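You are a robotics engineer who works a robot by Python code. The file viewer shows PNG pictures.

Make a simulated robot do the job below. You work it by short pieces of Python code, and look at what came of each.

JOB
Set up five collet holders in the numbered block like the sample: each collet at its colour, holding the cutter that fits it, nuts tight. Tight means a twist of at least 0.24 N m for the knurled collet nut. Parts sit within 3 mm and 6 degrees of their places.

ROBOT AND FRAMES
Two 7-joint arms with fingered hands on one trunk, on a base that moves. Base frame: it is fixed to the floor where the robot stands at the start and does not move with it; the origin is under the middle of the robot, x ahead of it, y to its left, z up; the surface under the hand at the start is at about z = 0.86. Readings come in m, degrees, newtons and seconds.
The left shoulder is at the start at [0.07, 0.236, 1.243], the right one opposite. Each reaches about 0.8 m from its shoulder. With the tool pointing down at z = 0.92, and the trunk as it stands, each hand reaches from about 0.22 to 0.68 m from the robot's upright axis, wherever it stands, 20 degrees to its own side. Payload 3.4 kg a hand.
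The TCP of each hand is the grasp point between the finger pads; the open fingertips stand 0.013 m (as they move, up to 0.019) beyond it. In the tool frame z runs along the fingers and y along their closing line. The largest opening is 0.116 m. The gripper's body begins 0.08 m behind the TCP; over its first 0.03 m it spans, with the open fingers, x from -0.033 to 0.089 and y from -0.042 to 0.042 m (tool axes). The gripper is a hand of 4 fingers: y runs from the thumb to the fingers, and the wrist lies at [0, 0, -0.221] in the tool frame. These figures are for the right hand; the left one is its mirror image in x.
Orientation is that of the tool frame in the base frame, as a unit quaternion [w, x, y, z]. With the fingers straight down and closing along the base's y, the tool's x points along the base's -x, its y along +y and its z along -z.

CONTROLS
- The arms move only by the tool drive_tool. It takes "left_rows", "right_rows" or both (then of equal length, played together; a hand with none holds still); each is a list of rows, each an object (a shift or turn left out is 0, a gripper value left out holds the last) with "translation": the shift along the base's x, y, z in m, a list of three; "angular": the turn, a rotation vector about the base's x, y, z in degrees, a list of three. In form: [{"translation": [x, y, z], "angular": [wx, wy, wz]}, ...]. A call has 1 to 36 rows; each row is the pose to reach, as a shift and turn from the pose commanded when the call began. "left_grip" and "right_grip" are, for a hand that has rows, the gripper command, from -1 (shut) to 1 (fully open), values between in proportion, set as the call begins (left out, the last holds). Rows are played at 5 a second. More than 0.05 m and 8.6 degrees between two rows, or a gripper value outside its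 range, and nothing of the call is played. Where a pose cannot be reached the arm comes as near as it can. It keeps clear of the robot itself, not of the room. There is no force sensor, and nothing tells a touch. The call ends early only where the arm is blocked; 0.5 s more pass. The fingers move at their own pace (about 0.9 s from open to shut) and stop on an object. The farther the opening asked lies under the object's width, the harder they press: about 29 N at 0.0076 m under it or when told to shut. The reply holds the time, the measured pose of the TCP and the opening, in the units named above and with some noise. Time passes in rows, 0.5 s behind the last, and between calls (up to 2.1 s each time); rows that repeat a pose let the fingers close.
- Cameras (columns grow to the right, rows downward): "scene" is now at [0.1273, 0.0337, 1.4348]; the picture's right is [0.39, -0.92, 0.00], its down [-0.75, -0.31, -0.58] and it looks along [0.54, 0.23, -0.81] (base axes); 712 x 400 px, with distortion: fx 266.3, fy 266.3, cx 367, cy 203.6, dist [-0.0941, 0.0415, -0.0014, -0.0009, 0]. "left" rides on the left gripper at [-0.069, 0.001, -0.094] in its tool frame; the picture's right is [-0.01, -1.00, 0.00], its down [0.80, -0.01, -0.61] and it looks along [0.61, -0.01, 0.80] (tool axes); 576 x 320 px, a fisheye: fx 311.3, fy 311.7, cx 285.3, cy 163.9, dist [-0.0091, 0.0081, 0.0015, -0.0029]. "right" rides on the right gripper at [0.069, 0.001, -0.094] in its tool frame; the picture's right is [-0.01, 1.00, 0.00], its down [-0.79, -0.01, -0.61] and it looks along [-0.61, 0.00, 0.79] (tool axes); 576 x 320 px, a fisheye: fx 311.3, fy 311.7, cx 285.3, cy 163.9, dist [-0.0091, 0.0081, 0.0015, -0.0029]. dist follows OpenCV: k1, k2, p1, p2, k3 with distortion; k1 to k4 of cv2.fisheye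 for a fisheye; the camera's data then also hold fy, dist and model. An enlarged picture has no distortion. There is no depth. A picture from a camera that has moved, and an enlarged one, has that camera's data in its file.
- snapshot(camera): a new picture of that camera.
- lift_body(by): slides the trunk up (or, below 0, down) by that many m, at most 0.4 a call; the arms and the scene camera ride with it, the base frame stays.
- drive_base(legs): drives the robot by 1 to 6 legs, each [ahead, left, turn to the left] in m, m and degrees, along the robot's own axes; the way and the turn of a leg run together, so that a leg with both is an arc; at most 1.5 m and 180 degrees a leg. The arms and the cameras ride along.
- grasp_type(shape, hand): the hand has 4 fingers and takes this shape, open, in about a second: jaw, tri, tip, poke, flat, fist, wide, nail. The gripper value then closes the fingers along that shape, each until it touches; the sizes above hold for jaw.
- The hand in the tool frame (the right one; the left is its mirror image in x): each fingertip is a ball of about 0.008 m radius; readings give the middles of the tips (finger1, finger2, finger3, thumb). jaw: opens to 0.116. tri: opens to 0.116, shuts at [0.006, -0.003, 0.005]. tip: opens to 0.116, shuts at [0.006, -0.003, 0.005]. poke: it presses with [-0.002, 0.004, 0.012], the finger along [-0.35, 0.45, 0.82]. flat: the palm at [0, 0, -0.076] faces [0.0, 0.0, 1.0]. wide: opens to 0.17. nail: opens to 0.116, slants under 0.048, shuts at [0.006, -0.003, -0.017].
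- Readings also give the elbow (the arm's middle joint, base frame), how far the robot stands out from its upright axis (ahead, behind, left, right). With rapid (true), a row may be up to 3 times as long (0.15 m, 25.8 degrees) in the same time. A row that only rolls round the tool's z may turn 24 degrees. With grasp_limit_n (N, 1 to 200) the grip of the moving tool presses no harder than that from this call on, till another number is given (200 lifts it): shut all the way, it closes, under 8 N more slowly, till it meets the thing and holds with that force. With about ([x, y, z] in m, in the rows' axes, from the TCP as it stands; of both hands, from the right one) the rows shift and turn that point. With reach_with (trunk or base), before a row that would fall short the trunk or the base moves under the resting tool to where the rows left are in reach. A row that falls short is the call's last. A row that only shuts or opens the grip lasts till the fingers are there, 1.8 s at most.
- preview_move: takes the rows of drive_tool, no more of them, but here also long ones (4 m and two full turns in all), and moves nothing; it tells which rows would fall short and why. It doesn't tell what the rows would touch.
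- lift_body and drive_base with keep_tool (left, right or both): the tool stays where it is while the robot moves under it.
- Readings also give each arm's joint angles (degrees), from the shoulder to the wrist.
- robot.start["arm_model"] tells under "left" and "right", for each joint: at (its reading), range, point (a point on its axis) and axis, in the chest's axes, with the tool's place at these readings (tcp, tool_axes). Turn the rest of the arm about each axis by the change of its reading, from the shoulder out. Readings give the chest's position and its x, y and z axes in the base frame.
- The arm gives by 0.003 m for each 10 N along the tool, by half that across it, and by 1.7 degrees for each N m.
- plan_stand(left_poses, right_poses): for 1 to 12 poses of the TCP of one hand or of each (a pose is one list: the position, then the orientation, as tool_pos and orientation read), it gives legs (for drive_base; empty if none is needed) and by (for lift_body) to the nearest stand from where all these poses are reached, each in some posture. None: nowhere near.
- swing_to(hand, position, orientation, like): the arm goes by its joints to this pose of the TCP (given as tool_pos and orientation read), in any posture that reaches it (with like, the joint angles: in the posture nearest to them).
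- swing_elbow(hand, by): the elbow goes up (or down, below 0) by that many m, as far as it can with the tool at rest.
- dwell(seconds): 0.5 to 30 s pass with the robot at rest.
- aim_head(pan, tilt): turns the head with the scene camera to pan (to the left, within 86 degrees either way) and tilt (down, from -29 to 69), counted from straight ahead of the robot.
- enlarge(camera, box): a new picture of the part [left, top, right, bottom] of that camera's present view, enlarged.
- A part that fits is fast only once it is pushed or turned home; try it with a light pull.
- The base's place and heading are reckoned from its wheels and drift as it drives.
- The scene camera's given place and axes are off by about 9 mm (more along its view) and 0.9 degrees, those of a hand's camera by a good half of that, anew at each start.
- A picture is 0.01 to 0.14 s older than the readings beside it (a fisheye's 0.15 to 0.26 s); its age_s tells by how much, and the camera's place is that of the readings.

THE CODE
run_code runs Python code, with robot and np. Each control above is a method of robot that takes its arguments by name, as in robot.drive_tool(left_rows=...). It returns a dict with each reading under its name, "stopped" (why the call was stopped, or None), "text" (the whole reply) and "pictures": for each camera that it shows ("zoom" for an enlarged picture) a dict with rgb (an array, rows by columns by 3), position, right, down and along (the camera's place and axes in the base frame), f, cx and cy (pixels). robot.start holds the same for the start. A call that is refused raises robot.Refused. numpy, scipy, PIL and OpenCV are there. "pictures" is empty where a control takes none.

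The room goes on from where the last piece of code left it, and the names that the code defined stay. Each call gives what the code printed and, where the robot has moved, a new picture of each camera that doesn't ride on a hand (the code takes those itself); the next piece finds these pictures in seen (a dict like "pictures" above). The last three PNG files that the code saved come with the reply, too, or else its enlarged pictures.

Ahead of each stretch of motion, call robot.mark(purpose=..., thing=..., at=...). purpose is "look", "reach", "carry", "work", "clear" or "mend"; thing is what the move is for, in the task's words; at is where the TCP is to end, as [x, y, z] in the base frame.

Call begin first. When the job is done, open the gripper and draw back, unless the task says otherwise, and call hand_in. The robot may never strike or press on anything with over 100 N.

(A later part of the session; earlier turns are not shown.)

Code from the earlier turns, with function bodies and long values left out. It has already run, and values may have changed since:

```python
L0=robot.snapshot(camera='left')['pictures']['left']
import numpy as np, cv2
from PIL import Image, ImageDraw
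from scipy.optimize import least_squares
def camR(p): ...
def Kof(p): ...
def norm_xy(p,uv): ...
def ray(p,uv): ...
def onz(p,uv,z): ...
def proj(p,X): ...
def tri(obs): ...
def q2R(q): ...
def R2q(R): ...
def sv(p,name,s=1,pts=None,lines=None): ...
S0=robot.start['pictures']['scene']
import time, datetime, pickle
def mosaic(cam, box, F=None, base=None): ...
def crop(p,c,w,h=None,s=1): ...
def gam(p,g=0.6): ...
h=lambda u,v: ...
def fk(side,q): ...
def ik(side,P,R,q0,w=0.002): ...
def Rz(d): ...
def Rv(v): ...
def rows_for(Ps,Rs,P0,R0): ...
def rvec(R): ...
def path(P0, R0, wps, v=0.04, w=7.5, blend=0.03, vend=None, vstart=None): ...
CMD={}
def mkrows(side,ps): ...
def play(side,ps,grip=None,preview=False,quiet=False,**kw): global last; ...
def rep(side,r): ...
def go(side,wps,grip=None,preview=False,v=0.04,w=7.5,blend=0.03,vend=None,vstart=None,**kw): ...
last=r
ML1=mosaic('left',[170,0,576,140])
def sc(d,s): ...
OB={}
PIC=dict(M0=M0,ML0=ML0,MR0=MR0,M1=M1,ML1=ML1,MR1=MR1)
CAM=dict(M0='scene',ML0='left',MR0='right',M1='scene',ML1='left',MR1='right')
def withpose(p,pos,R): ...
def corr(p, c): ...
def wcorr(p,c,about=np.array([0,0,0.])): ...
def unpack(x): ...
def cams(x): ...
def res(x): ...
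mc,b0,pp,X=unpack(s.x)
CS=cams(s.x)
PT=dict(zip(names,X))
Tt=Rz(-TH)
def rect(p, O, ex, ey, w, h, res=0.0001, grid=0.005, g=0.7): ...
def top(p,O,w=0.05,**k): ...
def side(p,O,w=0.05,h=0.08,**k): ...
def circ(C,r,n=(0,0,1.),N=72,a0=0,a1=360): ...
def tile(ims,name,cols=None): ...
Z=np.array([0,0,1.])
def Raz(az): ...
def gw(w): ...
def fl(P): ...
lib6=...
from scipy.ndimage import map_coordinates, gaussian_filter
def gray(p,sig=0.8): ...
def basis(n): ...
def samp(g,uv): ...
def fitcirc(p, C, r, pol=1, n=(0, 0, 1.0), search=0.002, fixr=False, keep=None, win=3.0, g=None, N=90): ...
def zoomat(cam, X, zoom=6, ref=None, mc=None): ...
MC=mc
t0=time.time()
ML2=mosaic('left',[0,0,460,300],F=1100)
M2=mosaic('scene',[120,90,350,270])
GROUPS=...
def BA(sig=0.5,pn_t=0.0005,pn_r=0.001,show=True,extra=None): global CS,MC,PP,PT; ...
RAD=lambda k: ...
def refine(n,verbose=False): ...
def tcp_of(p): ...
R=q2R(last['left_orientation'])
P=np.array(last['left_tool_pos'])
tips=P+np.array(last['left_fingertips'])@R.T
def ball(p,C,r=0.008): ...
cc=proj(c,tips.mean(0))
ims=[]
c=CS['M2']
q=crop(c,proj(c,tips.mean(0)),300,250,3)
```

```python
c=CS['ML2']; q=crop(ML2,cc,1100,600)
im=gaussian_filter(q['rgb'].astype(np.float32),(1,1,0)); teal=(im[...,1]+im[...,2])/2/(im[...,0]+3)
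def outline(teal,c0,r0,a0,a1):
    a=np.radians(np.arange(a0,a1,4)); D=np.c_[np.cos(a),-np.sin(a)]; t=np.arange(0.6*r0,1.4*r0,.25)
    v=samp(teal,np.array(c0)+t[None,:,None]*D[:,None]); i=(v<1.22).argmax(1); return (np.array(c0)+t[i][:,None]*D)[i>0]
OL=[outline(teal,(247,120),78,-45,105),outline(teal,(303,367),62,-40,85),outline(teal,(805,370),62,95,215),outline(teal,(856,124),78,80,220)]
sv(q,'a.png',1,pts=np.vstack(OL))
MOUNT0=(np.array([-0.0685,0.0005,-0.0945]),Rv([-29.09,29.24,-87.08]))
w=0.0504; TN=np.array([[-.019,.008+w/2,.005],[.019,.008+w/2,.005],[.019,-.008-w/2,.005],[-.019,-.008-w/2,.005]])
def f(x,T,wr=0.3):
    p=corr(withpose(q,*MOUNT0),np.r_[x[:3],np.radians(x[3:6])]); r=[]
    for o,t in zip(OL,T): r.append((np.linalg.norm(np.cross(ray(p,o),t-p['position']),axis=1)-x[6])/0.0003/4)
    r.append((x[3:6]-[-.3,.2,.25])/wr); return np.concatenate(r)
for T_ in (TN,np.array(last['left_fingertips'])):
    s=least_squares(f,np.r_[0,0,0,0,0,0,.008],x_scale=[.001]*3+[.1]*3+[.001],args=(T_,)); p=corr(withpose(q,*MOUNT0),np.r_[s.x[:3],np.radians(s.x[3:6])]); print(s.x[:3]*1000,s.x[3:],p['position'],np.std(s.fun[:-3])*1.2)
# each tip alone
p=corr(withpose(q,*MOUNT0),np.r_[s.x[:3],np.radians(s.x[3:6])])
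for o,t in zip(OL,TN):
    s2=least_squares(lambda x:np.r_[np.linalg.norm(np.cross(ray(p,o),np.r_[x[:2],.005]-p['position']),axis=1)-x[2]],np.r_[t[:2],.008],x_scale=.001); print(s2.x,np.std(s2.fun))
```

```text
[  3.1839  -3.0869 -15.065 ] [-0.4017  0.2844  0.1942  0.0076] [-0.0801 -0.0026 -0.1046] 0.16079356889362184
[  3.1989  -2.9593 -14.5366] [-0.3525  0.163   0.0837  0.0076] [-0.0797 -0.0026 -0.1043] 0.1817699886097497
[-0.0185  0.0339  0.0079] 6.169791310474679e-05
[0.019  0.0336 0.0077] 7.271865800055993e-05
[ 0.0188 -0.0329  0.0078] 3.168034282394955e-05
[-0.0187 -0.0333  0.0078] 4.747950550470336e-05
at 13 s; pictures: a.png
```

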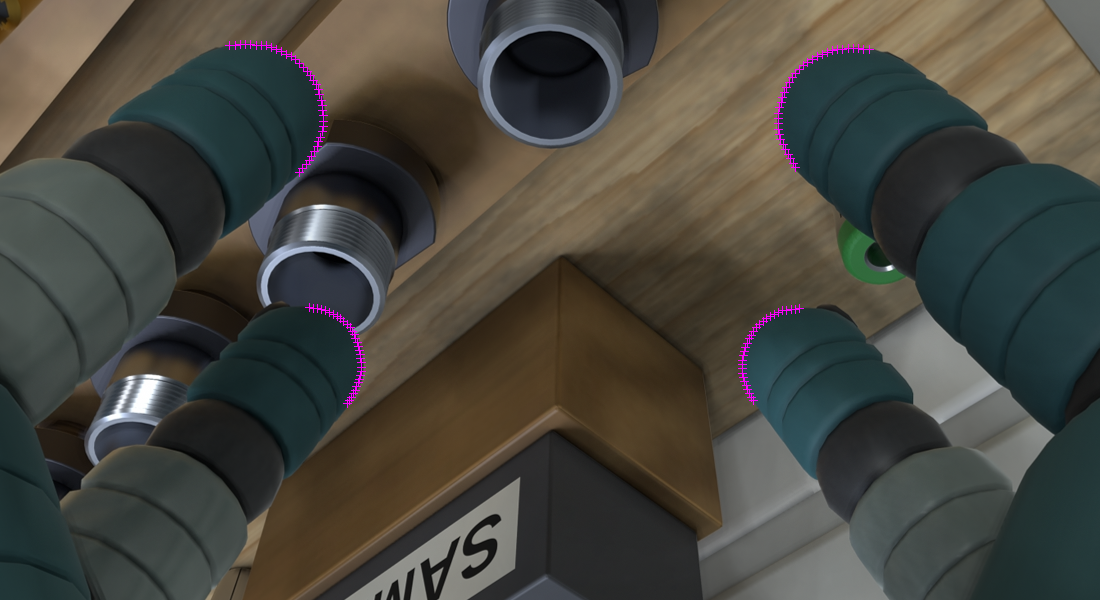

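```python
MOUNT0=(np.array([-0.0686,0.0007,-0.0944]),Rv([-29.09,29.24,-87.08]))
qs={k:v for k,v in q.items() if k in('position','right','down','along','f','cx','cy')}; OL0=OL; TN0=(TN+np.array(last['left_fingertips']))/2
def extra(mc,cs):
    p=corr(withpose(qs,*MOUNT0),mc['left']); r=[]
    for o,t in zip(OL0,TN0): r.append((np.linalg.norm(np.cross(ray(p,o),t-p['position']),axis=1)-0.0077)/0.0003/3)
    return np.concatenate(r)
import inspect
src_BA='''
def BA(sig=0.5,pn_t=0.0005,pn_r=0.001,show=True,extra=None):
    global PT,CS,MC,PP
    pn=list(PIC); names=sorted({k for o in OB.values() for k in o}); ix={k:i for i,k in enumerate(names)}
    def unpack(x): return dict(scene=x[0:6],left=x[6:12],right=x[12:18]),x[18:24],x[24:24+6*len(pn)].reshape(-1,6),x[24+6*len(pn):].reshape(-1,3)
    slim={n:{k:v for k,v in PIC[n].items() if k in('position','right','down','along','f','cx','cy','fy','dist','model')} for n in pn}
    def cams(x,src):
        mc,b0,pp,X=unpack(x); out={}
        for i,n in enumerate(pn):
            p=corr(corr(src[n],pp[i]),mc[CAM[n]]); out[n]=wcorr(p,b0) if n in('M0','ML0','MR0') else p
        return out
    def res(x):
        mc,b0,pp,X=unpack(x); cs=cams(x,slim); r=[]
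        for n in pn:
            ks=list(OB[n]); w=np.array([[1/sig if RAD(k) else 0.4/sig] for k in ks]); r.append(((proj(cs[n],X[[ix[k] for k in ks]])-np.array([OB[n][k] for k in ks]))*w).ravel())
        r+= [mc['scene']/np.r_[.006,.006,.015,[.009]*3],mc['left']/np.r_[.004,.004,.012,[.007]*3],mc['right']/np.r_[.004,.004,.012,[.007]*3],b0/np.r_[.005,.005,.0002,.0003,.0003,.005],(pp/np.r_[[pn_t]*3,[pn_r]*3]).ravel()]
        for g in GROUPS:
            hz=X[[ix[k] for k in g],2]; r.append((hz-hz.mean())/.0001)
        if extra: r.append(extra(mc,cs))
        return np.concatenate(r)
    x0=np.r_[MC['scene'],MC['left'],MC['right'],np.zeros(6+6*len(pn)),np.array([PT[k] for k in names]).ravel()]
    s=least_squares(res,x0,x_scale=0.001,max_nfev=8); s=least_squares(res,s.x,x_scale=0.001,loss='soft_l1',f_scale=2,max_nfev=25)
    MC,b0,pp,X=unpack(s.x); CS=cams(s.x,PIC); PT.update(zip(names,X)); PP=dict(zip(pn,pp))
    print('cost',s.cost)
    for k,v in MC.items(): print(k,v[:3]*1000,np.degrees(v[3:]))
    print('b0',b0)
    for n in pn: print(n,np.round(PP[n][:3]*1000,2),np.round(np.degrees(PP[n][3:]),3),'rms',round(float(np.sqrt(np.mean([(proj(CS[n],PT[k])-OB[n][k])**2 for k in OB[n]]))),2))
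    if show:
        for k in names: print(k.ljust(7),PT[k],Tt@PT[k],[(n,round(float(np.linalg.norm(proj(CS[n],PT[k])-OB[n][k])),1)) for n in pn if k in OB[n] and np.linalg.norm(proj(CS[n],PT[k])-OB[n][k])>0.7])
'''
exec(src_BA)
OB['MR0'].pop('h5'); OB['ML2'].pop('nutC')
for k in ('white','green'): OB['M2'].pop(k)
BA(0.4,extra=extra)
d=PT['hole12']-PT['hole4']; print(np.linalg.norm(d)/4,np.degrees(np.arctan2(d[0],-d[1])))
c=CS['M2']; q=crop(c,proj(c,tips.mean(0)),300,250,3); sv(q,'b.png',1,lines=[ball(q,t) for t in tips])
```

```text
cost 36.583392348937565
scene [  5.8611  -4.1994 -12.8419] [ 0.6683 -0.0197 -0.5336]
left [  3.1788  -3.2631 -14.1135] [-0.4978  0.2976  0.2028]
right [-3.3606  8.4002 -1.9087] [0.8148 0.0594 0.3007]
b0 [-0.0001 -0.0007  0.0001  0.     -0.      0.0014]
M0 [ 0.12 -0.04  0.16] [ 0.005 -0.02   0.007] rms 0.36
ML0 [-0.09  0.32 -0.1 ] [-0.002  0.019  0.014] rms 0.14
MR0 [-0.03  0.15 -0.16] [ 0.012 -0.03   0.008] rms 0.61
M1 [-0.07 -0.07 -0.07] [-0.007  0.012 -0.001] rms 0.53
ML1 [ 0.03  0.05 -0.17] [-0.01  -0.048  0.026] rms 0.1
MR1 [-0.01 -0.06  0.16] [-0.001  0.031 -0.002] rms 0.43
ML2 [-0.06 -0.25  0.56] [ 0.006  0.025 -0.024] rms 0.05
M2 [-0.01  0.09 -0.1 ] [ 0.009  0.008 -0.012] rms 0.12
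blue    [0.4305 0.0196 0.8902] [ 0.4067 -0.1426  0.8902] [('MR1', 1.2)]
gb1     [0.4867 0.1745 0.954 ] [ 0.5166 -0.0199  0.954 ] []
gb2     [0.4957 0.1395 0.954 ] [ 0.512  -0.0557  0.954 ] [('MR1', 1.0)]
gb3     [0.5047 0.1044 0.954 ] [ 0.5072 -0.0917  0.954 ] []
gb4     [0.5136 0.0696 0.954 ] [ 0.5024 -0.1272  0.954 ] [('MR0', 0.9), ('MR1', 0.8)]
green   [0.5748 0.6627 0.8902] [0.7807 0.4001 0.8902] [('M0', 0.7)]
h1      [0.4803 0.6167 0.9363] [0.6758 0.3927 0.9363] []
h2      [0.5041 0.5572 0.9363] [0.6757 0.3286 0.9363] []
h3      [0.5279 0.4977 0.9363] [0.6756 0.2645 0.9363] []
h4      [0.5517 0.4382 0.9363] [0.6754 0.2005 0.9363] []
h5      [0.5755 0.3787 0.9363] [0.6753 0.1364 0.9363] []
hole10  [0.4011 0.3782 0.904 ] [0.5133 0.201  0.904 ] []
hole12  [0.4248 0.3187 0.904 ] [0.5131 0.1369 0.904 ] []
hole4   [0.3298 0.5566 0.904 ] [0.5138 0.3932 0.904 ] []
hole6   [0.3535 0.4971 0.904 ] [0.5136 0.3291 0.904 ] []
hole8   [0.3773 0.4376 0.904 ] [0.5134 0.2651 0.904 ] []
nutA    [0.3581 0.2656 0.8788] [0.4314 0.1127 0.8788] []
nutB    [0.3785 0.1528 0.8788] [0.4082 0.0004 0.8788] []
nutC    [0.692  0.3729 0.8788] [0.7812 0.0875 0.8788] []
nutD    [0.629  0.2993 0.8788] [0.6952 0.0427 0.8788] []
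nutE    [0.5612 0.2613 0.8788] [0.6182 0.0328 0.8788] []
red     [ 0.4557 -0.0479  0.8902] [ 0.4049 -0.2146  0.8902] [('M1', 1.2), ('MR1', 0.9)]
scr1    [0.5276 0.3263 0.8859] [0.6113 0.1057 0.8859] []
scr2    [0.6076 0.3582 0.8901] [0.6974 0.1054 0.8901] []
scr3    [0.3872 0.6131 0.8859] [0.5881 0.4241 0.8859] []
scr4    [0.4484 0.6372 0.8901] [0.6539 0.4237 0.8901] []
tabFL   [0.1651 0.5656 0.8605] [0.3644 0.463  0.8605] []
white   [0.6486 0.422  0.8902] [0.7592 0.1493 0.8902] [('M0', 2.1), ('MR0', 2.2), ('M1', 3.4)]
yellow  [ 0.5183 -0.0567  0.8902] [ 0.4596 -0.2462  0.8902] [('MR0', 1.6), ('M1', 0.8), ('MR1', 1.5)]
0.06405563016876838 21.782178868506254
at 13 s; pictures: b.png
```

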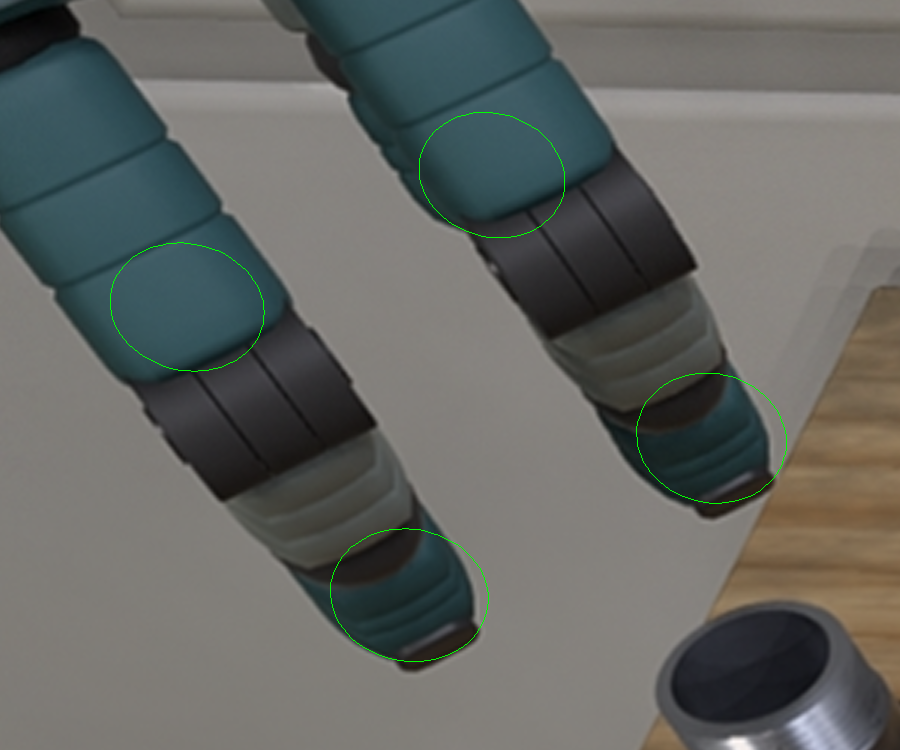

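```python
TH=21.78; Tt=Rz(-TH); ZT=0.8605
pickle.dump((MC,PT,MOUNT0,OB),open('cal.pkl','wb'))
ims=[]
for n in ('M1','M0'):
    for k in ('h1','h2','h3','h4','h5'): ims.append(top(CS[n],PT[k]-Z*.026,0.054,res=.00015,g=0.55))
tile(ims,'a.png',5)
tile([top(CS['ML2'],PT['h1']-Z*.026,0.054,res=.0001,g=.55),top(CS['ML1'],PT['hole8']+Z*.004,0.054,res=.0001),top(CS['M1'],PT['hole8']+Z*.004,0.054,res=.0001),top(CS['ML2'],PT['hole6']+Z*.004,0.054,res=.0001),top(CS['ML0'],PT['hole4']+Z*.004,0.054,res=.0001),top(CS['MR0'],PT['h5']-Z*.026,0.054,res=.0001,g=.55)],'b.png',3)
```

```text
at 13 s; pictures: a.png, b.png
```

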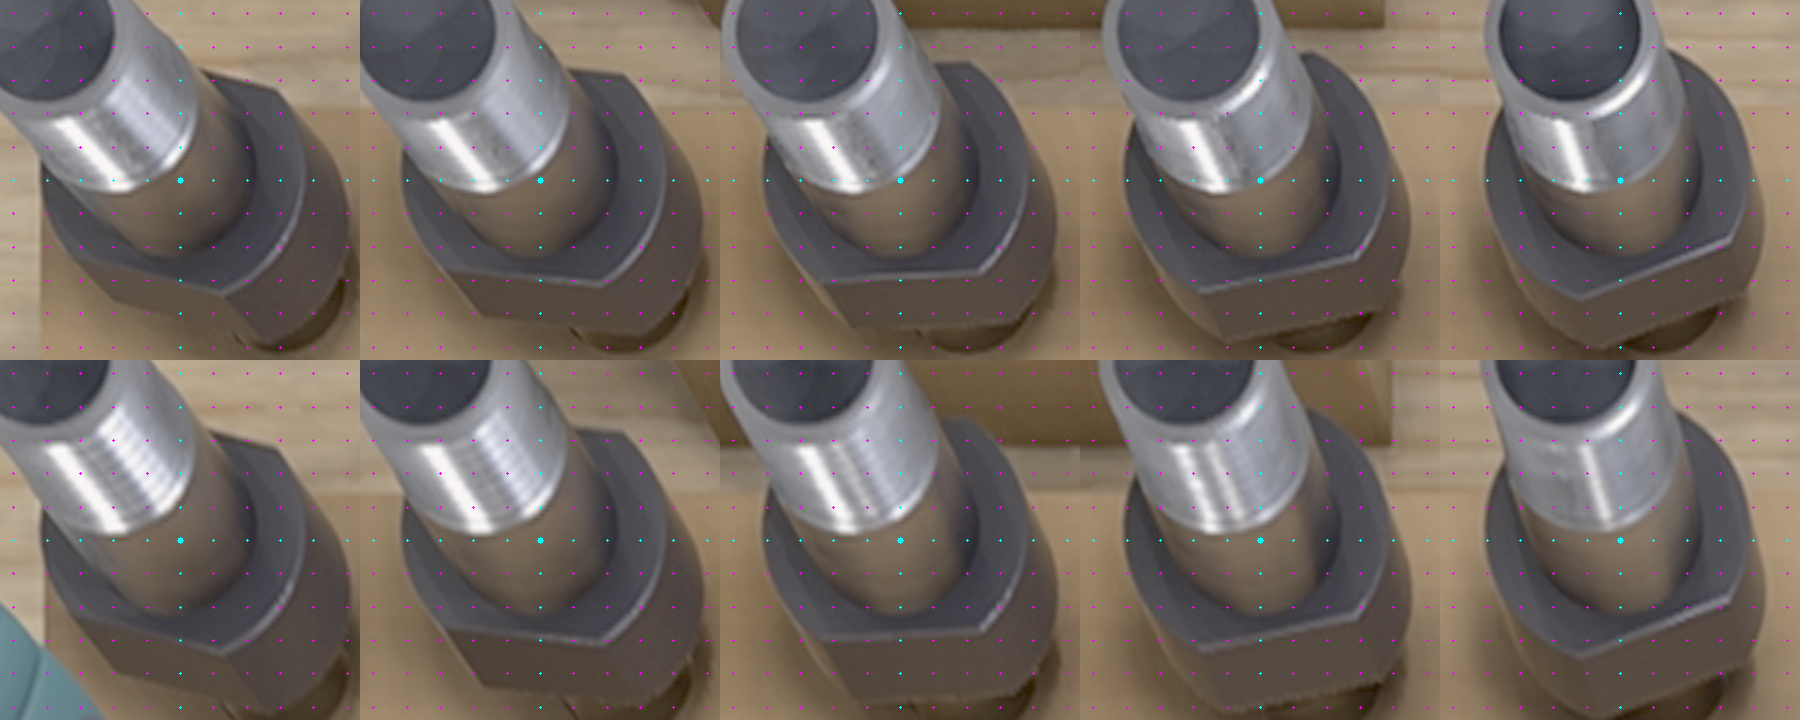

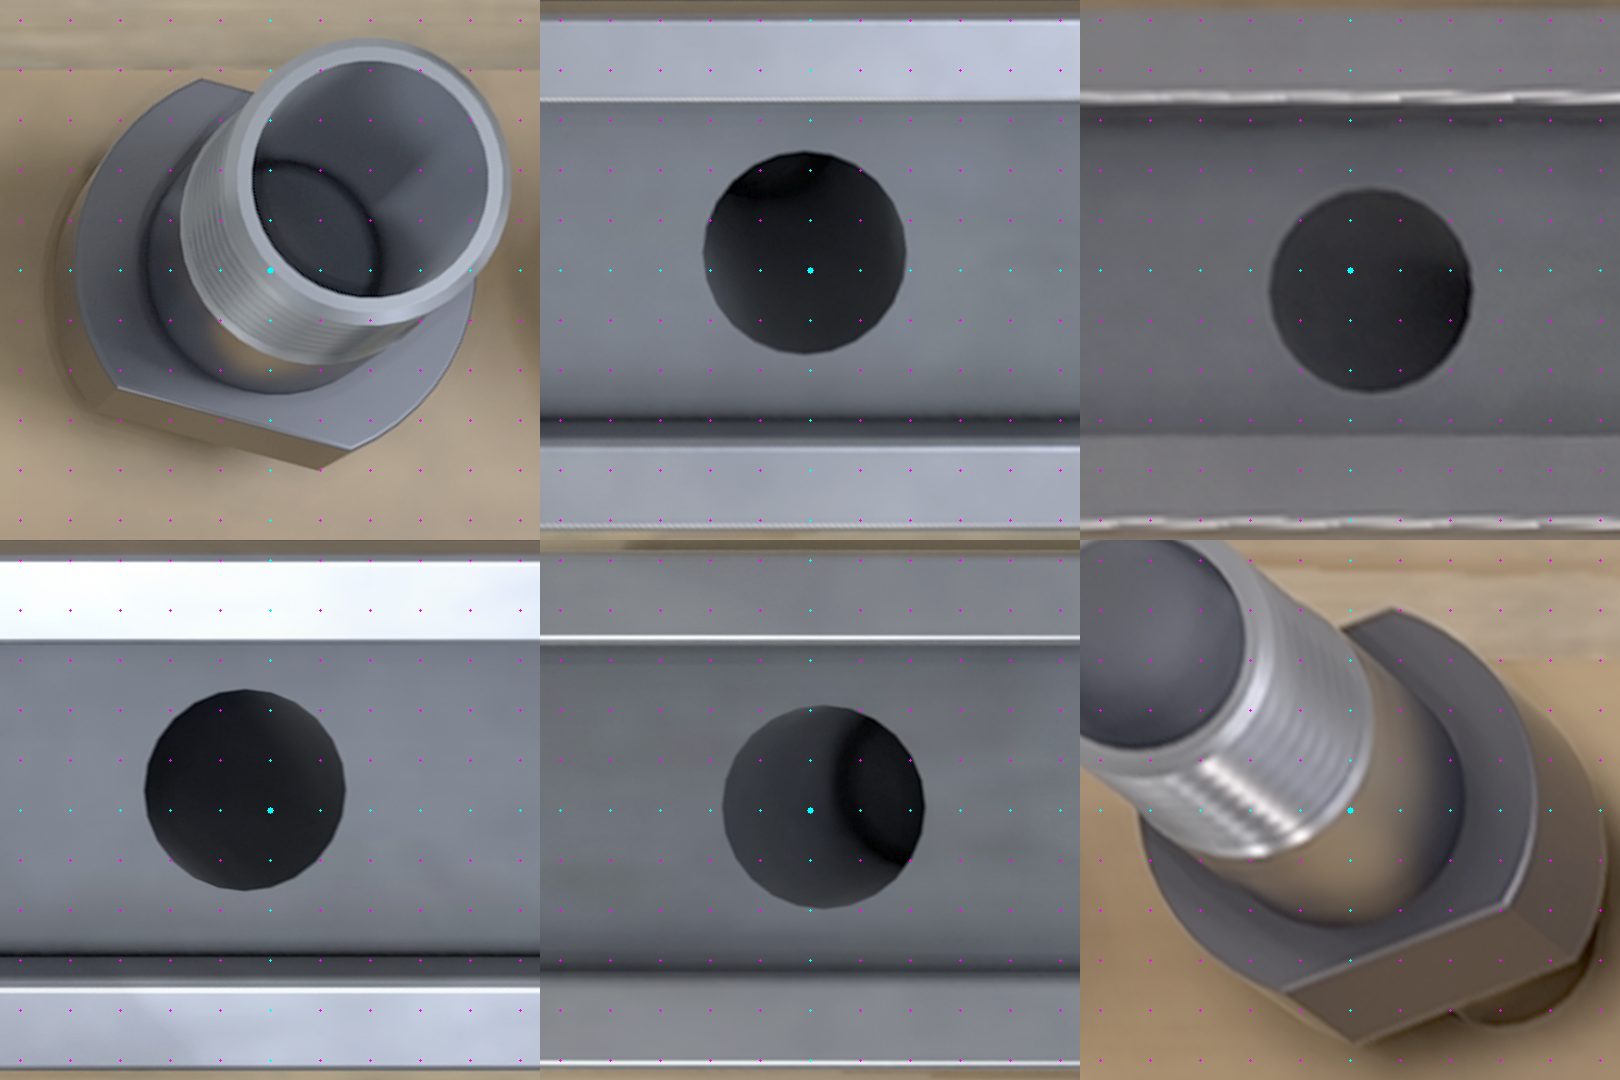

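```python
MOUNT=(lambda p:(p['position'],camR(p)))(corr(withpose({},*MOUNT0),MC['left']))
def tool_from(c):  # tool pose from a corrected left picture
    R=camR(c)@MOUNT[1].T; return c['position']-R@MOUNT[0],R
P,R=tool_from(CS['ML2']); print(P,rvec(R@CMD['left'][1].T),CMD['left'][0])
ims=[rect(CS['ML2'],P+R@[x,0,-.035],-R[:,1],-R[:,2],0.15,0.11,res=.0002,grid=.01) for x in (-.019,.019)]
tile(ims,'a.png')
h8=lambda u,v:((u+.5)/.8-.5,(v+.5)/.8-.5); h55=lambda u,v:((u+.5)/.55-.5,(v+.5)/.55-.5)
o={'blkFLtop':[('M0',(732,380)),('M1',h8(549,319)),('ML2',h55(914,789))],
'blkFRtop':[('M0',(1034,384)),('M1',h8(812,324)),('MR0',h(1382,686))],
'blkBRtop':[('M0',(1017,316)),('M1',h8(799,261)),('MR0',h(1346,781))],
'woodFLtop':[('M0',(750,457)),('M1',h8(566,380)),('ML2',h55(920,697))],
'woodFRtop':[('M0',(1030,462)),('M1',h8(808,385)),('MR0',h(1276,651))],
'woodBRbot':[('M0',(1071,478)),('M1',h8(846,388)),('MR0',h(1156,704))],
'sampletip':[('M0',(820,172)),('M1',h8(623,150)),('MR1',h8(276,1549))],
'samplenut':[('M0',(850,266)),('M1',h8(652,224)),('MR1',h8(289,1463))],
'postBL':[('M0',(1475,650)),('M1',h8(1199,567)),('MR0',h(795,594)),('MR1',h8(381,1040))],
'ledgeFL':[('M0',(1463,655)),('M1',h8(1188,572)),('MR0',h(797,580))],
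'gbn':[('M0',(1368,768)),('M1',h8(1108,700)),('MR0',h(946,308))],
'gbm':[('M0',(1907,834)),('M1',h8(1591,767)),('MR0',h(373,475))],
'gbbaseFL':[('M0',(1319,989)),('M1',h8(1063,880)),('ML1',h(1244,449))],
'c6':[('M0',(486,649)),('M1',h8(330,570)),('ML1',h(197,552)),('ML2',h55(702,331))],
'c12':[('M0',(627,632)),('M1',h8(452,560)),('ML1',h(387,483)),('ML2',h55(565,513))],
'c10':[('M0',(791,641)),('M1',h8(597,568)),('ML1',h(607,386))],
'c4':[('M0',(954,664)),('M1',h8(742,586)),('MR0',h(1413,314)),('ML2',h55(436,703))],
'c8':[('M0',(1106,655)),('M1',h8(876,577)),('MR0',h(1231,395)),('ML2',h55(369,793))],
'tabBL':[('M2',h8(641,419)),('ML2',h55(1249,556))]}
for k,v in o.items():
    X,e=tri([(CS[n],uv) for n,uv in v]); print(k,Tt@X,np.round(e,4)); PT[k]=X
S0c=corr(S0,MC['scene']); S1c=corr(seen['scene'],MC['scene'])
print('postTL',Tt@tri([(S0c,(369.5,44)),(S1c,(374.5,66.5))])[0])
sv(crop(seen['scene'],(374,66),30,30,10),'b.png')
```

```text
[0.4727 0.6217 1.0019] [ 0.143   0.3116 -0.1543] [0.4745 0.6225 1.0003]
blkFLtop [0.7427 0.3255 0.9638] [0.0005 0.0009 0.0004]
blkFRtop [0.722  0.182  0.9844] [0.0028 0.0007 0.0024]
blkBRtop [0.7929 0.2065 0.9638] [0.     0.0002 0.0003]
woodFLtop [0.7398 0.331  0.9219] [0.0004 0.0012 0.001 ]
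woodFRtop [0.7398 0.1998 0.9229] [0.0008 0.0009 0.0002]
woodBRbot [0.7966 0.201  0.8636] [0.0003 0.0004 0.0002]
sampletip [0.7679 0.2658 1.0499] [0.0005 0.0006 0.001 ]
samplenut [0.7683 0.2662 1.0055] [0.     0.0008 0.0008]
postBL [ 0.6213 -0.0114  0.9286] [0.0008 0.0003 0.0005 0.0006]
ledgeFL [ 0.6194 -0.0069  0.925 ] [0.0009 0.0012 0.0021]
gbn [0.5226 0.0252 0.9673] [0.0001 0.0001 0.0001]
gbm [ 0.4969 -0.1693  0.9684] [0.0004 0.0004 0.0002]
gbbaseFL [0.4831 0.0464 0.8766] [0.0002 0.0006 0.0004]
c6 [0.5991 0.3944 0.9383] [0.0003 0.0007 0.0003 0.0006]
c12 [0.5985 0.3311 0.9505] [0.0001 0.0003 0.0003 0.0002]
c10 [0.5987 0.2661 0.9467] [0.0006 0.0002 0.0007]
c4 [0.5991 0.2025 0.9347] [0.0006 0.0004 0.0005 0.0006]
c8 [0.5994 0.1385 0.9431] [0.0005 0.0008 0.0009 0.0006]
tabBL [0.8224 0.4639 0.8616] [0.0006 0.0006]
postTL [ 0.7778 -0.0125  1.1845]
at 13 s; pictures: a.png, b.png
```

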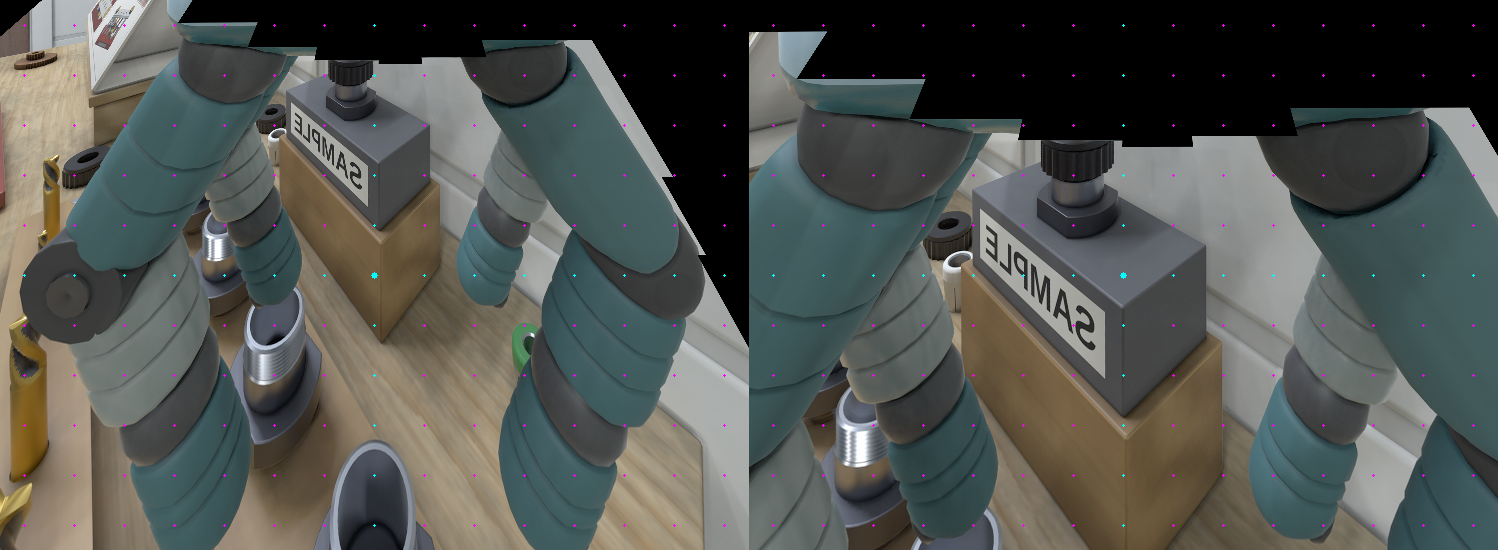

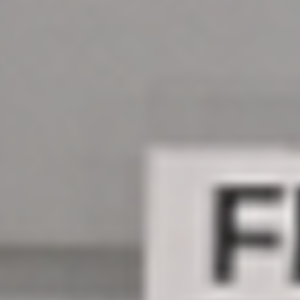

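```python
lib7=r'''
def hand_spheres(w,wfar=None):
    S=[]
    for x in (-.019,.019):
        ww=w if (x<0 or wfar is None) else wfar
        tip=np.array([.008+ww/2,.005]); mcp=np.array([.029,-.076]); d=np.linalg.norm(tip-mcp); L1,L2=.049,.044
        a=np.arccos(np.clip((L1*L1+d*d-L2*L2)/(2*L1*d),-1,1))+np.arctan2(*(tip-mcp)); pip=mcp+L1*np.array([np.sin(a),np.cos(a)])
        for s in (1,-1):
            for t in np.linspace(0,1,8): p=tip+(pip-tip)*t+np.array([.002,0])*np.sin(np.pi*t); S.append([x,s*p[0],p[1],.0083+.0025*t])
            for dx in (-.003,.003): S.append([x+dx,s*pip[0],pip[1],.0115])
            for t in np.linspace(0,1,6): p=pip+(mcp-pip)*t; S.append([x,s*p[0],p[1],.0115])
    for x in (-.023,0,.023):
        for y in (-.032,-.011,.011,.032):
            for z in (-.087,-.105,-.125): S.append([x,y,z,.011])
    for z in (-.12,-.14): S.append([.042,0,z,.016])
    for x in (-.098,-.072):
        for y in (-.012,.012):
            for z in (-.093,-.122): S.append([x,y,z,.012])
    S.append([-.05,0,-.12,.012])
    for z in np.arange(-.165,-.27,-.02): S.append([0,0,z,.044])
    return np.array(S)
def sd_box(X,lo,hi):
    q=np.maximum(np.array(lo)-X,X-np.array(hi)); return np.linalg.norm(np.maximum(q,0),axis=1)+np.minimum(q.max(1),0)
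def sd_cyl(X,c,r,z1):
    q=np.c_[np.hypot(X[:,0]-c[0],X[:,1]-c[1])-r,X[:,2]-z1]; return np.linalg.norm(np.maximum(q,0),axis=1)+np.minimum(q.max(1),0)
def sd_gear(X):
    Y=(X-[.5097,-.072,0])@Rz(-7.5)
    return np.minimum.reduce([sd_box(Y,[-.014,-.113,.8],[.014,.113,.969]),sd_box(Y,[-.042,-.115,.8],[.042,.115,.877]),sd_box(Y,[-.03,-.085,.8],[.03,.085,.925])])
def sd_poster(X):
    n=np.array([-.256,0,.157]); n/=np.linalg.norm(n)
    return np.maximum((X-[.619,0,.929])@n,sd_box(X,[.615,-.40,.8],[.85,-.007,1.19]))
UW=0.835
FIX={'table':lambda X:sd_box(X,[.364,-.46,.8],[.823,.463,ZT]),'wall':lambda X:UW-X[:,0],
 'block':lambda X:sd_box(X,[.4885,.105,.8],[.5385,.425,.909]),'strip':lambda X:sd_box(X,[.582,.098,.8],[.617,.431,.886]),
 'rack':lambda X:sd_box(X,[.647,.098,.8],[.704,.431,.890]),
 'sample':lambda X:np.minimum.reduce([sd_box(X,[.739,.199,.8],[.797,.332,.923]),sd_box(X,[.742,.206,.8],[.793,.326,.964]),sd_cyl(X,[.768,.266],.02,1.008),sd_cyl(X,[.768,.266],.004,1.051)]),
 'gearbox':sd_gear,'poster':sd_poster}
def clearance(P,R,w,skip=(),wfar=None,held=None):
    S=hand_spheres(w,wfar); out={}
    X=(P+S[:,:3]@R.T)@Tt.T; rr=S[:,3]
    if held is not None: X=np.vstack([X,(P+held[:,:3]@R.T)@Tt.T]); rr=np.r_[rr,held[:,3]]
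    for k,f in FIX.items():
        if k not in skip: out[k]=(f(X)-rr).min()
    for k,cy in PARTS.items():
        if k not in skip: out[k]=min((sd_cyl(X,(Tt@c)[:2],r,c[2])-rr).min() for c,r in cy)
    return out
def worst(d,n=3): return [(k,round(float(v)*1000,1)) for k,v in sorted(d.items(),key=lambda kv:kv[1])[:n]]
def pathclear(ps,w,skip=(),held=None,P0=None):
    best={}; ps=[P0 or CMD['left']]+list(ps)
    for (Pa,Ra),(Pb,Rb) in zip(ps[:-1],ps[1:]):
        for t in (.33,.67,1):
            for k,v in clearance(Pa+(Pb-Pa)*t,Rv(rvec(Rb@Ra.T)*t)@Ra,w,skip,held=held).items(): best[k]=min(best.get(k,9),v)
    return worst(best,4)
PIN=np.array([-0.0188,0.0003,0.005])
def pin(X,R): return (np.asarray(X)-R@PIN,R)
'''
open('lib7.py','w').write(lib7); exec(lib7)
PARTS={}
for k in ('h1','h2','h3','h4','h5'): PARTS[k]=[(PT[k],.0125),(PT[k]-Z*.025,.02)]
for k in ('nutA','nutB','nutC','nutD','nutE'): PARTS[k]=[(PT[k],.018)]
for k in ('red','blue','yellow','white','green'): PARTS[k]=[(PT[k]+Z*.001,.0102)]
for d_ in (4,6,8,10,12): PARTS['c%d'%d_]=[(PT['c%d'%d_],d_/2000)]
YAW=dict(h1=-14.9,h2=-6.2,h3=2.3,h4=12.5,h5=22)
for k in YAW:
    for az in (165,172,180):
        print(k,az,worst(clearance(*pin(PT[k]-Z*.009,Raz(az)),.042,skip=[k])))
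for k in ('green','white','blue','red','yellow'):
    print(k,[(az,worst(clearance(*pin(PT[k]-Z*.005,Raz(az)),.034,skip=[k,'table']),1)[0]) for az in range(0,360,20)])
for k in ('nutA','nutB','nutC','nutD','nutE'):
    print(k,[(az,worst(clearance(PT[k]-Z*.002,Raz(az),.036,skip=[k,'table']),1)[0]) for az in range(0,360,20)])
```

```text
h1 165 [('h2', 7.0), ('rack', 29.0), ('sample', 30.4)]
h1 172 [('h2', 4.8), ('sample', 24.4), ('rack', 29.0)]
h1 180 [('h2', 3.9), ('sample', 19.9), ('rack', 29.0)]
h2 165 [('h1', 6.4), ('h3', 7.0), ('sample', 18.3)]
h2 172 [('h1', 4.2), ('h3', 4.8), ('sample', 22.4)]
h2 180 [('h1', 3.4), ('h3', 3.8), ('sample', 14.9)]
h3 165 [('sample', 2.8), ('h2', 6.3), ('h4', 7.0)]
h3 172 [('h2', 4.2), ('h4', 4.8), ('sample', 8.0)]
h3 180 [('h2', 3.3), ('h4', 3.9), ('sample', 12.4)]
h4 165 [('sample', 2.7), ('h3', 6.4), ('h5', 7.0)]
h4 172 [('h3', 4.2), ('h5', 4.9), ('sample', 7.9)]
h4 180 [('h3', 3.3), ('h5', 3.9), ('sample', 14.8)]
h5 165 [('h4', 6.4), ('sample', 20.0), ('rack', 29.0)]
h5 172 [('h4', 4.2), ('sample', 17.8), ('rack', 29.0)]
h5 180 [('h4', 3.4), ('sample', 19.1), ('rack', 29.0)]
green [(0, ('wall', -35.9)), (20, ('wall', -35.3)), (40, ('wall', -25.2)), (60, ('wall', -6.9)), (80, ('wall', -5.8)), (100, ('wall', -12.3)), (120, ('wall', -19.7)), (140, ('wall', -19.5)), (160, ('wall', -17.9)), (180, ('wall', -21.5)), (200, ('wall', -17.7)), (220, ('wall', -19.1)), (240, ('wall', -19.2)), (260, ('wall', -11.7)), (280, ('wall', -5.2)), (300, ('wall', -6.4)), (320, ('wall', -24.9)), (340, ('wall', -35.1))]
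white [(0, ('wall', -15.0)), (20, ('wall', -14.5)), (40, ('wall', -4.4)), (60, ('h5', -3.2)), (80, ('nutC', -1.4)), (100, ('sample', 4.3)), (120, ('wall', 1.1)), (140, ('sample', -4.0)), (160, ('sample', -11.7)), (180, ('sample', -12.8)), (200, ('sample', -17.5)), (220, ('sample', -21.1)), (240, ('sample', -13.2)), (260, ('sample', -2.6)), (280, ('sample', -8.2)), (300, ('sample', -17.0)), (320, ('sample', -20.7)), (340, ('wall', -14.3))]
blue [(0, ('gearbox', 2.2)), (20, ('gearbox', 2.4)), (40, ('red', 3.7)), (60, ('red', 6.8)), (80, ('gearbox', 1.2)), (100, ('gearbox', 2.8)), (120, ('gearbox', -12.1)), (140, ('gearbox', -10.0)), (160, ('gearbox', 0.6)), (180, ('gearbox', 4.6)), (200, ('gearbox', 1.7)), (220, ('gearbox', -11.0)), (240, ('gearbox', -9.9)), (260, ('gearbox', 0.2)), (280, ('gearbox', 3.3)), (300, ('gearbox', 10.2)), (320, ('gearbox', 3.4)), (340, ('gearbox', 2.2))]
red [(0, ('gearbox', 11.8)), (20, ('gearbox', 3.4)), (40, ('gearbox', 4.5)), (60, ('yellow', 8.7)), (80, ('yellow', 10.2)), (100, ('yellow', -2.6)), (120, ('yellow', -1.9)), (140, ('yellow', 9.7)), (160, ('gearbox', 8.8)), (180, ('yellow', -1.6)), (200, ('yellow', -2.3)), (220, ('blue', 3.7)), (240, ('blue', 6.8)), (260, ('gearbox', 8.6)), (280, ('gearbox', 13.8)), (300, ('blue', 5.6)), (320, ('blue', 4.7)), (340, ('blue', 16.1))]
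yellow [(0, ('red', -1.6)), (20, ('red', -2.2)), (40, ('gearbox', 2.9)), (60, ('gearbox', 2.2)), (80, ('gearbox', 2.2)), (100, ('gearbox', 12.3)), (120, ('gearbox', 20.6)), (140, ('gearbox', 9.7)), (160, ('gearbox', 4.8)), (180, ('gearbox', -1.3)), (200, ('gearbox', -9.6)), (220, ('gearbox', 5.9)), (240, ('red', 8.7)), (260, ('red', 10.2)), (280, ('red', -2.5)), (300, ('gearbox', -8.9)), (320, ('gearbox', 4.5)), (340, ('gearbox', 5.4))]
nutA [(0, ('block', 23.9)), (20, ('block', 23.4)), (40, ('block', 6.1)), (60, ('block', -8.5)), (80, ('block', -7.3)), (100, ('block', -6.6)), (120, ('block', -8.5)), (140, ('block', -3.2)), (160, ('block', 8.1)), (180, ('block', 23.9)), (200, ('block', 23.4)), (220, ('block', 6.1)), (240, ('block', -8.5)), (260, ('block', -7.3)), (280, ('block', -6.6)), (300, ('block', -8.5)), (320, ('block', -3.2)), (340, ('block', 8.1))]
nutB [(0, ('gearbox', -11.2)), (20, ('gearbox', -8.2)), (40, ('gearbox', 11.7)), (60, ('gearbox', 14.0)), (80, ('gearbox', 17.7)), (100, ('gearbox', 14.3)), (120, ('gearbox', 15.5)), (140, ('gearbox', 23.6)), (160, ('gearbox', 33.3)), (180, ('gearbox', 36.2)), (200, ('gearbox', 25.9)), (220, ('gearbox', 16.9)), (240, ('gearbox', 14.0)), (260, ('gearbox', 17.7)), (280, ('gearbox', 14.3)), (300, ('gearbox', 15.0)), (320, ('gearbox', -4.8)), (340, ('gearbox', -11.2))]
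nutC [(0, ('wall', -55.9)), (20, ('wall', -54.1)), (40, ('wall', -40.7)), (60, ('wall', -17.3)), (80, ('wall', -10.6)), (100, ('wall', -10.6)), (120, ('wall', -11.9)), (140, ('wall', -6.5)), (160, ('wall', -1.4)), (180, ('wall', -3.9)), (200, ('wall', -1.4)), (220, ('wall', -6.5)), (240, ('wall', -11.9)), (260, ('poster', -14.0)), (280, ('poster', -14.0)), (300, ('wall', -17.3)), (320, ('wall', -40.7)), (340, ('wall', -54.1))]
nutD [(0, ('poster', -10.1)), (20, ('poster', -14.6)), (40, ('poster', -12.5)), (60, ('poster', -4.1)), (80, ('poster', -5.8)), (100, ('poster', -5.8)), (120, ('poster', -4.1)), (140, ('poster', -12.5)), (160, ('poster', -14.6)), (180, ('poster', -10.1)), (200, ('poster', -14.6)), (220, ('poster', -15.1)), (240, ('poster', -28.8)), (260, ('poster', -51.1)), (280, ('poster', -59.1)), (300, ('poster', -51.3)), (320, ('poster', -32.7)), (340, ('poster', -14.6))]
nutE [(0, ('poster', -20.2)), (20, ('poster', -16.7)), (40, ('poster', -22.6)), (60, ('poster', -14.2)), (80, ('poster', -0.5)), (100, ('gearbox', 8.7)), (120, ('poster', 2.3)), (140, ('poster', -3.7)), (160, ('poster', -18.1)), (180, ('poster', -20.2)), (200, ('poster', -16.7)), (220, ('poster', -22.6)), (240, ('poster', -14.2)), (260, ('poster', -0.5)), (280, ('poster', -14.5)), (300, ('poster', -40.5)), (320, ('poster', -42.8)), (340, ('poster', -18.1))]
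at 13 s; pictures: none, as the robot has not moved
```

```python
lib8=r'''
def snap(cam='left'):
    return corr(robot.snapshot(camera=cam)['pictures'][cam],MC[cam])
def now():
    return tool_from(snap())
def zm(cam,X,zoom=6):
    return corr(zoomat(cam,X,zoom),MC[cam])
def mv(wps,grip=None,sync=True,w_open=None,skip=None,held=None,**kw):
    if sync: CMD['left']=now()
    if skip is not None:
        pk={k:v for k,v in kw.items() if k in('v','w','blend','vend','vstart')}
        c=pathclear(path(*CMD['left'],wps,**pk),w_open,skip,held); print('clear',c)
        if c[0][1]<0.5 and not kw.get('preview'): raise Exception('too close')
    r=go('left',wps,grip=grip,quiet=True,**kw)
    if not kw.get('preview'): state(r)
    return r
def state(r):
    P,R=now(); Pc,Rc=CMD['left']
    print('t',r['t'],'pin(table)',Tt@(P+R@PIN),'err mm',np.round(Tt@(P+R@PIN-Pc-Rc@PIN)*1000,2),'deg',np.round(Tt@rvec(R@Rc.T),2),'read-cam',np.round((r['left_tool_pos']-P)*1000,1),'w',r['left_grip_width'],'q',r['left_joint angles'],'cz',r['chest position'][2])
    extra=[l for l in r['text'].split('\n') if l and l.split(':')[0] not in r]
    if extra: print(extra)
def hold(grip,n=1,**kw):
    r=play('left',[CMD['left']]*n,grip=grip,quiet=True,**kw); state(r); print('tips',r['left_fingertips']); return r
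'''
open('lib8.py','w').write(lib8); exec(lib8)
Rg=Raz(166); G=PT['h1']-Z*.009
robot.mark(purpose='reach',thing='collet holder',at=fl(pin(G,Rg)[0]))
r=mv([pin(G+Z*.035,Rg),pin(G,Rg)],grip=gw(.04),w_open=.04,skip=['h1'],v=0.03,blend=0.012,vend=0.006)
a=zm('left',G,2.5); P,R=now()
C,rr,e,f_=fitcirc(a,PT['h1'],.0102,1); print(Tt@(C-PT['h1'])*1000,rr,e,f_,'in tool',(C-P)@R)
sv(a,'a.png',1.5,lines=[proj(a,circ(PT['h1'],.0102))]+[ball(a,P+R@t) for t in np.array(r['left_fingertips'])])
b=zm('scene',G,6); sv(b,'b.png',1.5,lines=[ball(b,P+R@t) for t in np.array(r['left_fingertips'])])
```

```text
clear [('h2', 7.2), ('rack', 29.0), ('sample', 29.5), ('c12', 46.9)]
t 14.4 pin(table) [0.6759 0.3953 0.9241] err mm [ 1.07  0.81 -3.2 ] deg [ 0.12 -0.1  -0.09] read-cam [-0.1 -1.   1.1] w 0.0385 q [-34.3, 106.2, 2.9, 81.5, -69.7, 61.0, 89.3] cz 1.2424
[-2.0788  1.5939  0.    ] 0.009725822468422303 0.1547326785695307 0.9555555555555556 in tool [-0.022   0.0003 -0.0072]
at 14 s; pictures: scene, a.png, b.png
```

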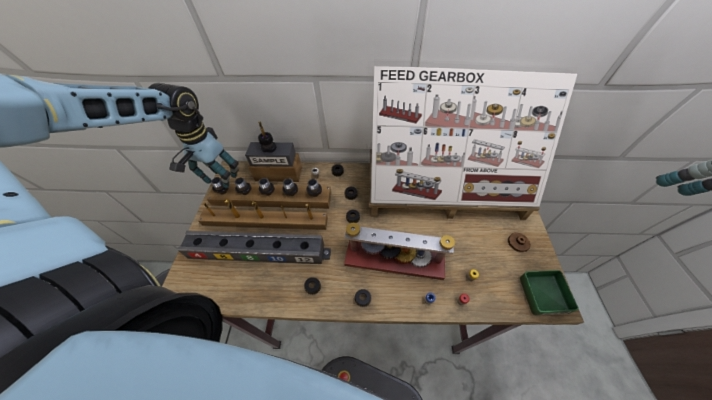

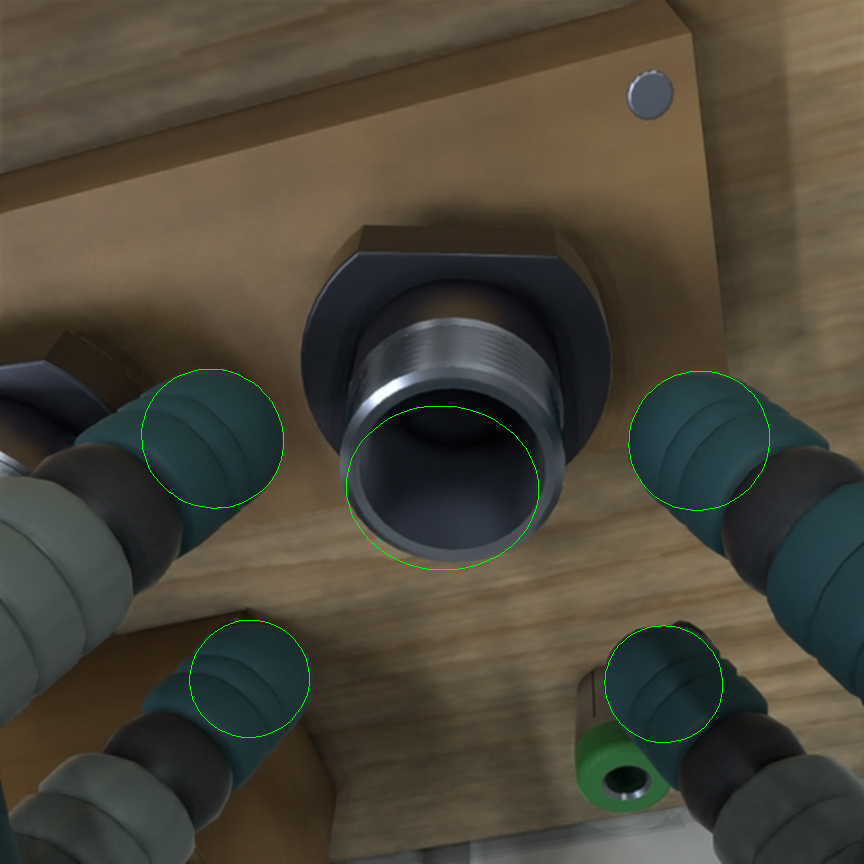

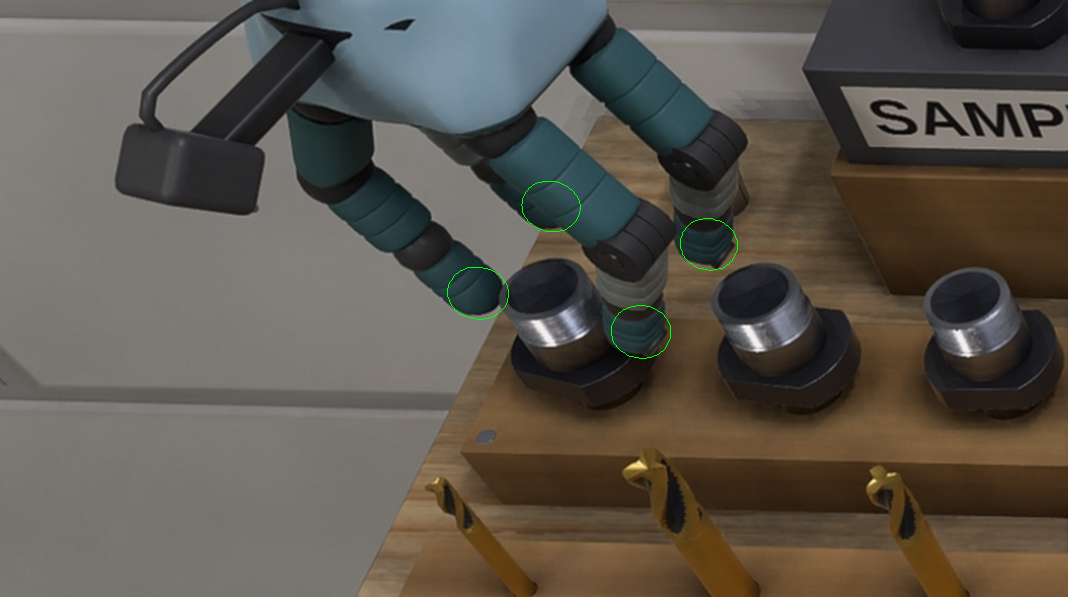

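```python
raw=robot.snapshot(camera='left')['pictures']['left']; print(raw['age_s'],raw['position'],a['age_s'])
a=zm('left',G,2.5); P,R=now(); print(Tt@(P+R@PIN),Tt@G)
C,rr,e,f_=fitcirc(a,PT['h1'],.0102,1); print(Tt@(C-PT['h1'])*1000,rr,e,f_,'in tool',(C-P)@R)
C,rr,e,f_=fitcirc(a,PT['scr4'],.003,0); print(Tt@(C-PT['scr4'])*1000,rr,e,f_)
sv(a,'a.png',1.,lines=[proj(a,circ(PT['h1'],.0102))]+[ball(a,P+R@t) for t in np.array(r['left_fingertips'])])
b=zm('scene',G,6); print(b['position'],CS['M2']['position']); sv(b,'b.png',1.5,lines=[ball(b,P+R@t) for t in np.array(r['left_fingertips'])])
for k in ('h2','h3'): C,rr,e,f_=fitcirc(b,PT[k],.0102,1); print(k,Tt@(C-PT[k])*1000,rr,e,f_)
```

```text
0.22 [0.4316 0.6105 1.0234] 0.22
[0.6759 0.3953 0.9241] [0.6748 0.3944 0.9273]
[-2.0774  1.5935  0.    ] 0.00972581608361991 0.15160905687174944 0.9555555555555556 in tool [-0.022   0.0003 -0.0072]
[-0.0834  0.4609  0.    ] 0.00283076904939456 0.35778794651976975 0.7444444444444445
[0.2223 0.0788 1.4471] [0.2217 0.0787 1.4472]
h2 [0.0582 0.0985 0.    ] 0.010242406890349219 0.32731622352214895 0.5777777777777777
h3 [0.0421 0.1117 0.    ] 0.010219701335842435 0.2659076415600052 0.9666666666666667
at 14 s; pictures: a.png, b.png
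```

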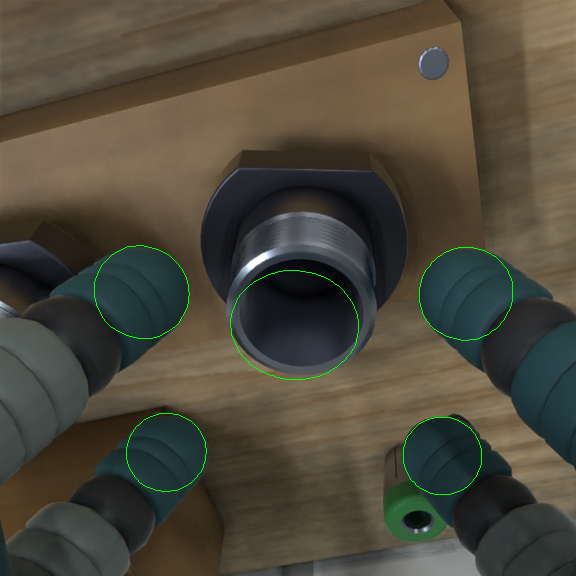

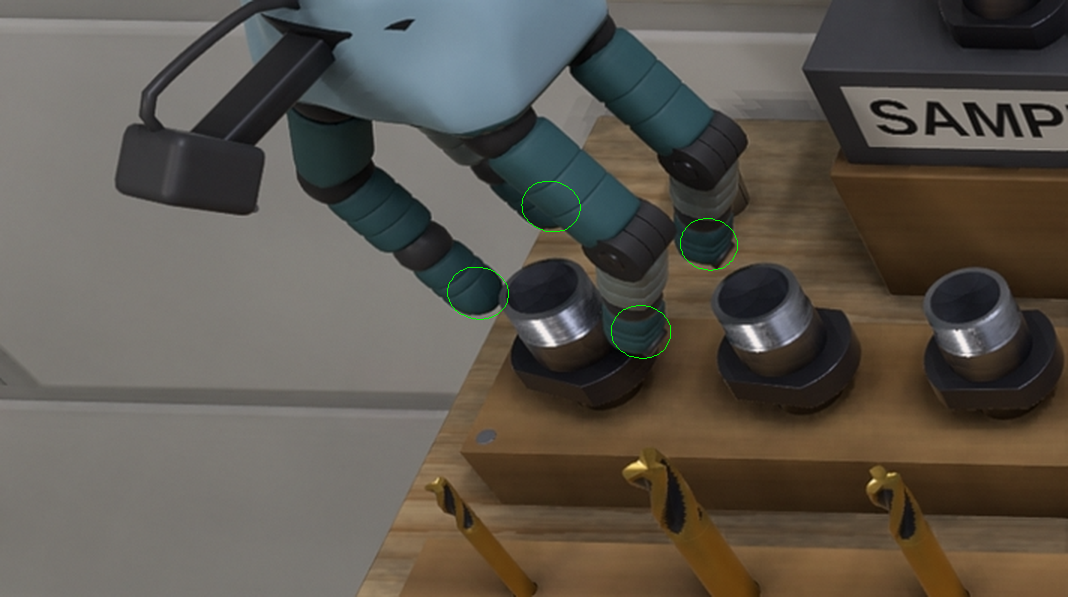

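```python
r=robot.dwell(seconds=0.5); state(r); print(r['left_fingertips'])
a=zm('left',G,2.5); P,R=now(); print(Tt@(P+R@PIN),Tt@G)
C,rr,e,f_=fitcirc(a,PT['h1'],.0102,1); print(Tt@(C-PT['h1'])*1000,rr,e,f_,'in tool',(C-P)@R)
C,rr,e,f_=fitcirc(a,PT['scr4'],.003,0); print(Tt@(C-PT['scr4'])*1000,rr,e,f_)
sv(a,'a.png',1.,lines=[proj(a,circ(PT['h1'],.0102))]+[ball(a,P+R@t) for t in np.array(r['left_fingertips'])])
b=zm('scene',G,6); print(b['position'],CS['M2']['position']); sv(b,'b.png',1.5,lines=[ball(b,P+R@t) for t in np.array(r['left_fingertips'])])
```

```text
t 14.9 pin(table) [0.6758 0.3951 0.9239] err mm [ 1.    0.68 -3.36] deg [ 0.1  -0.14 -0.12] read-cam [-0.1 -1.1  1.2] w 0.0385 q [-34.2, 106.2, 2.8, 81.6, -69.7, 61.0, 89.3] cz 1.2423
[[-0.0186, 0.0283, 0.0058], [0.0182, 0.0286, 0.0052], [0.0186, -0.0281, 0.0049], [-0.0191, -0.028, 0.0051]]
[0.6758 0.3951 0.9239] [0.6748 0.3944 0.9273]
[-0.4187  1.2062  0.    ] 0.009941893061127041 0.12627680188957804 0.9555555555555556 in tool [-0.0203  0.0001 -0.0074]
[0.7902 0.6768 0.    ] 0.0028624127233469842 0.39079104017160027 0.7
[0.2222 0.0787 1.4471] [0.2217 0.0787 1.4472]
at 15 s; pictures: scene, a.png, b.png
```

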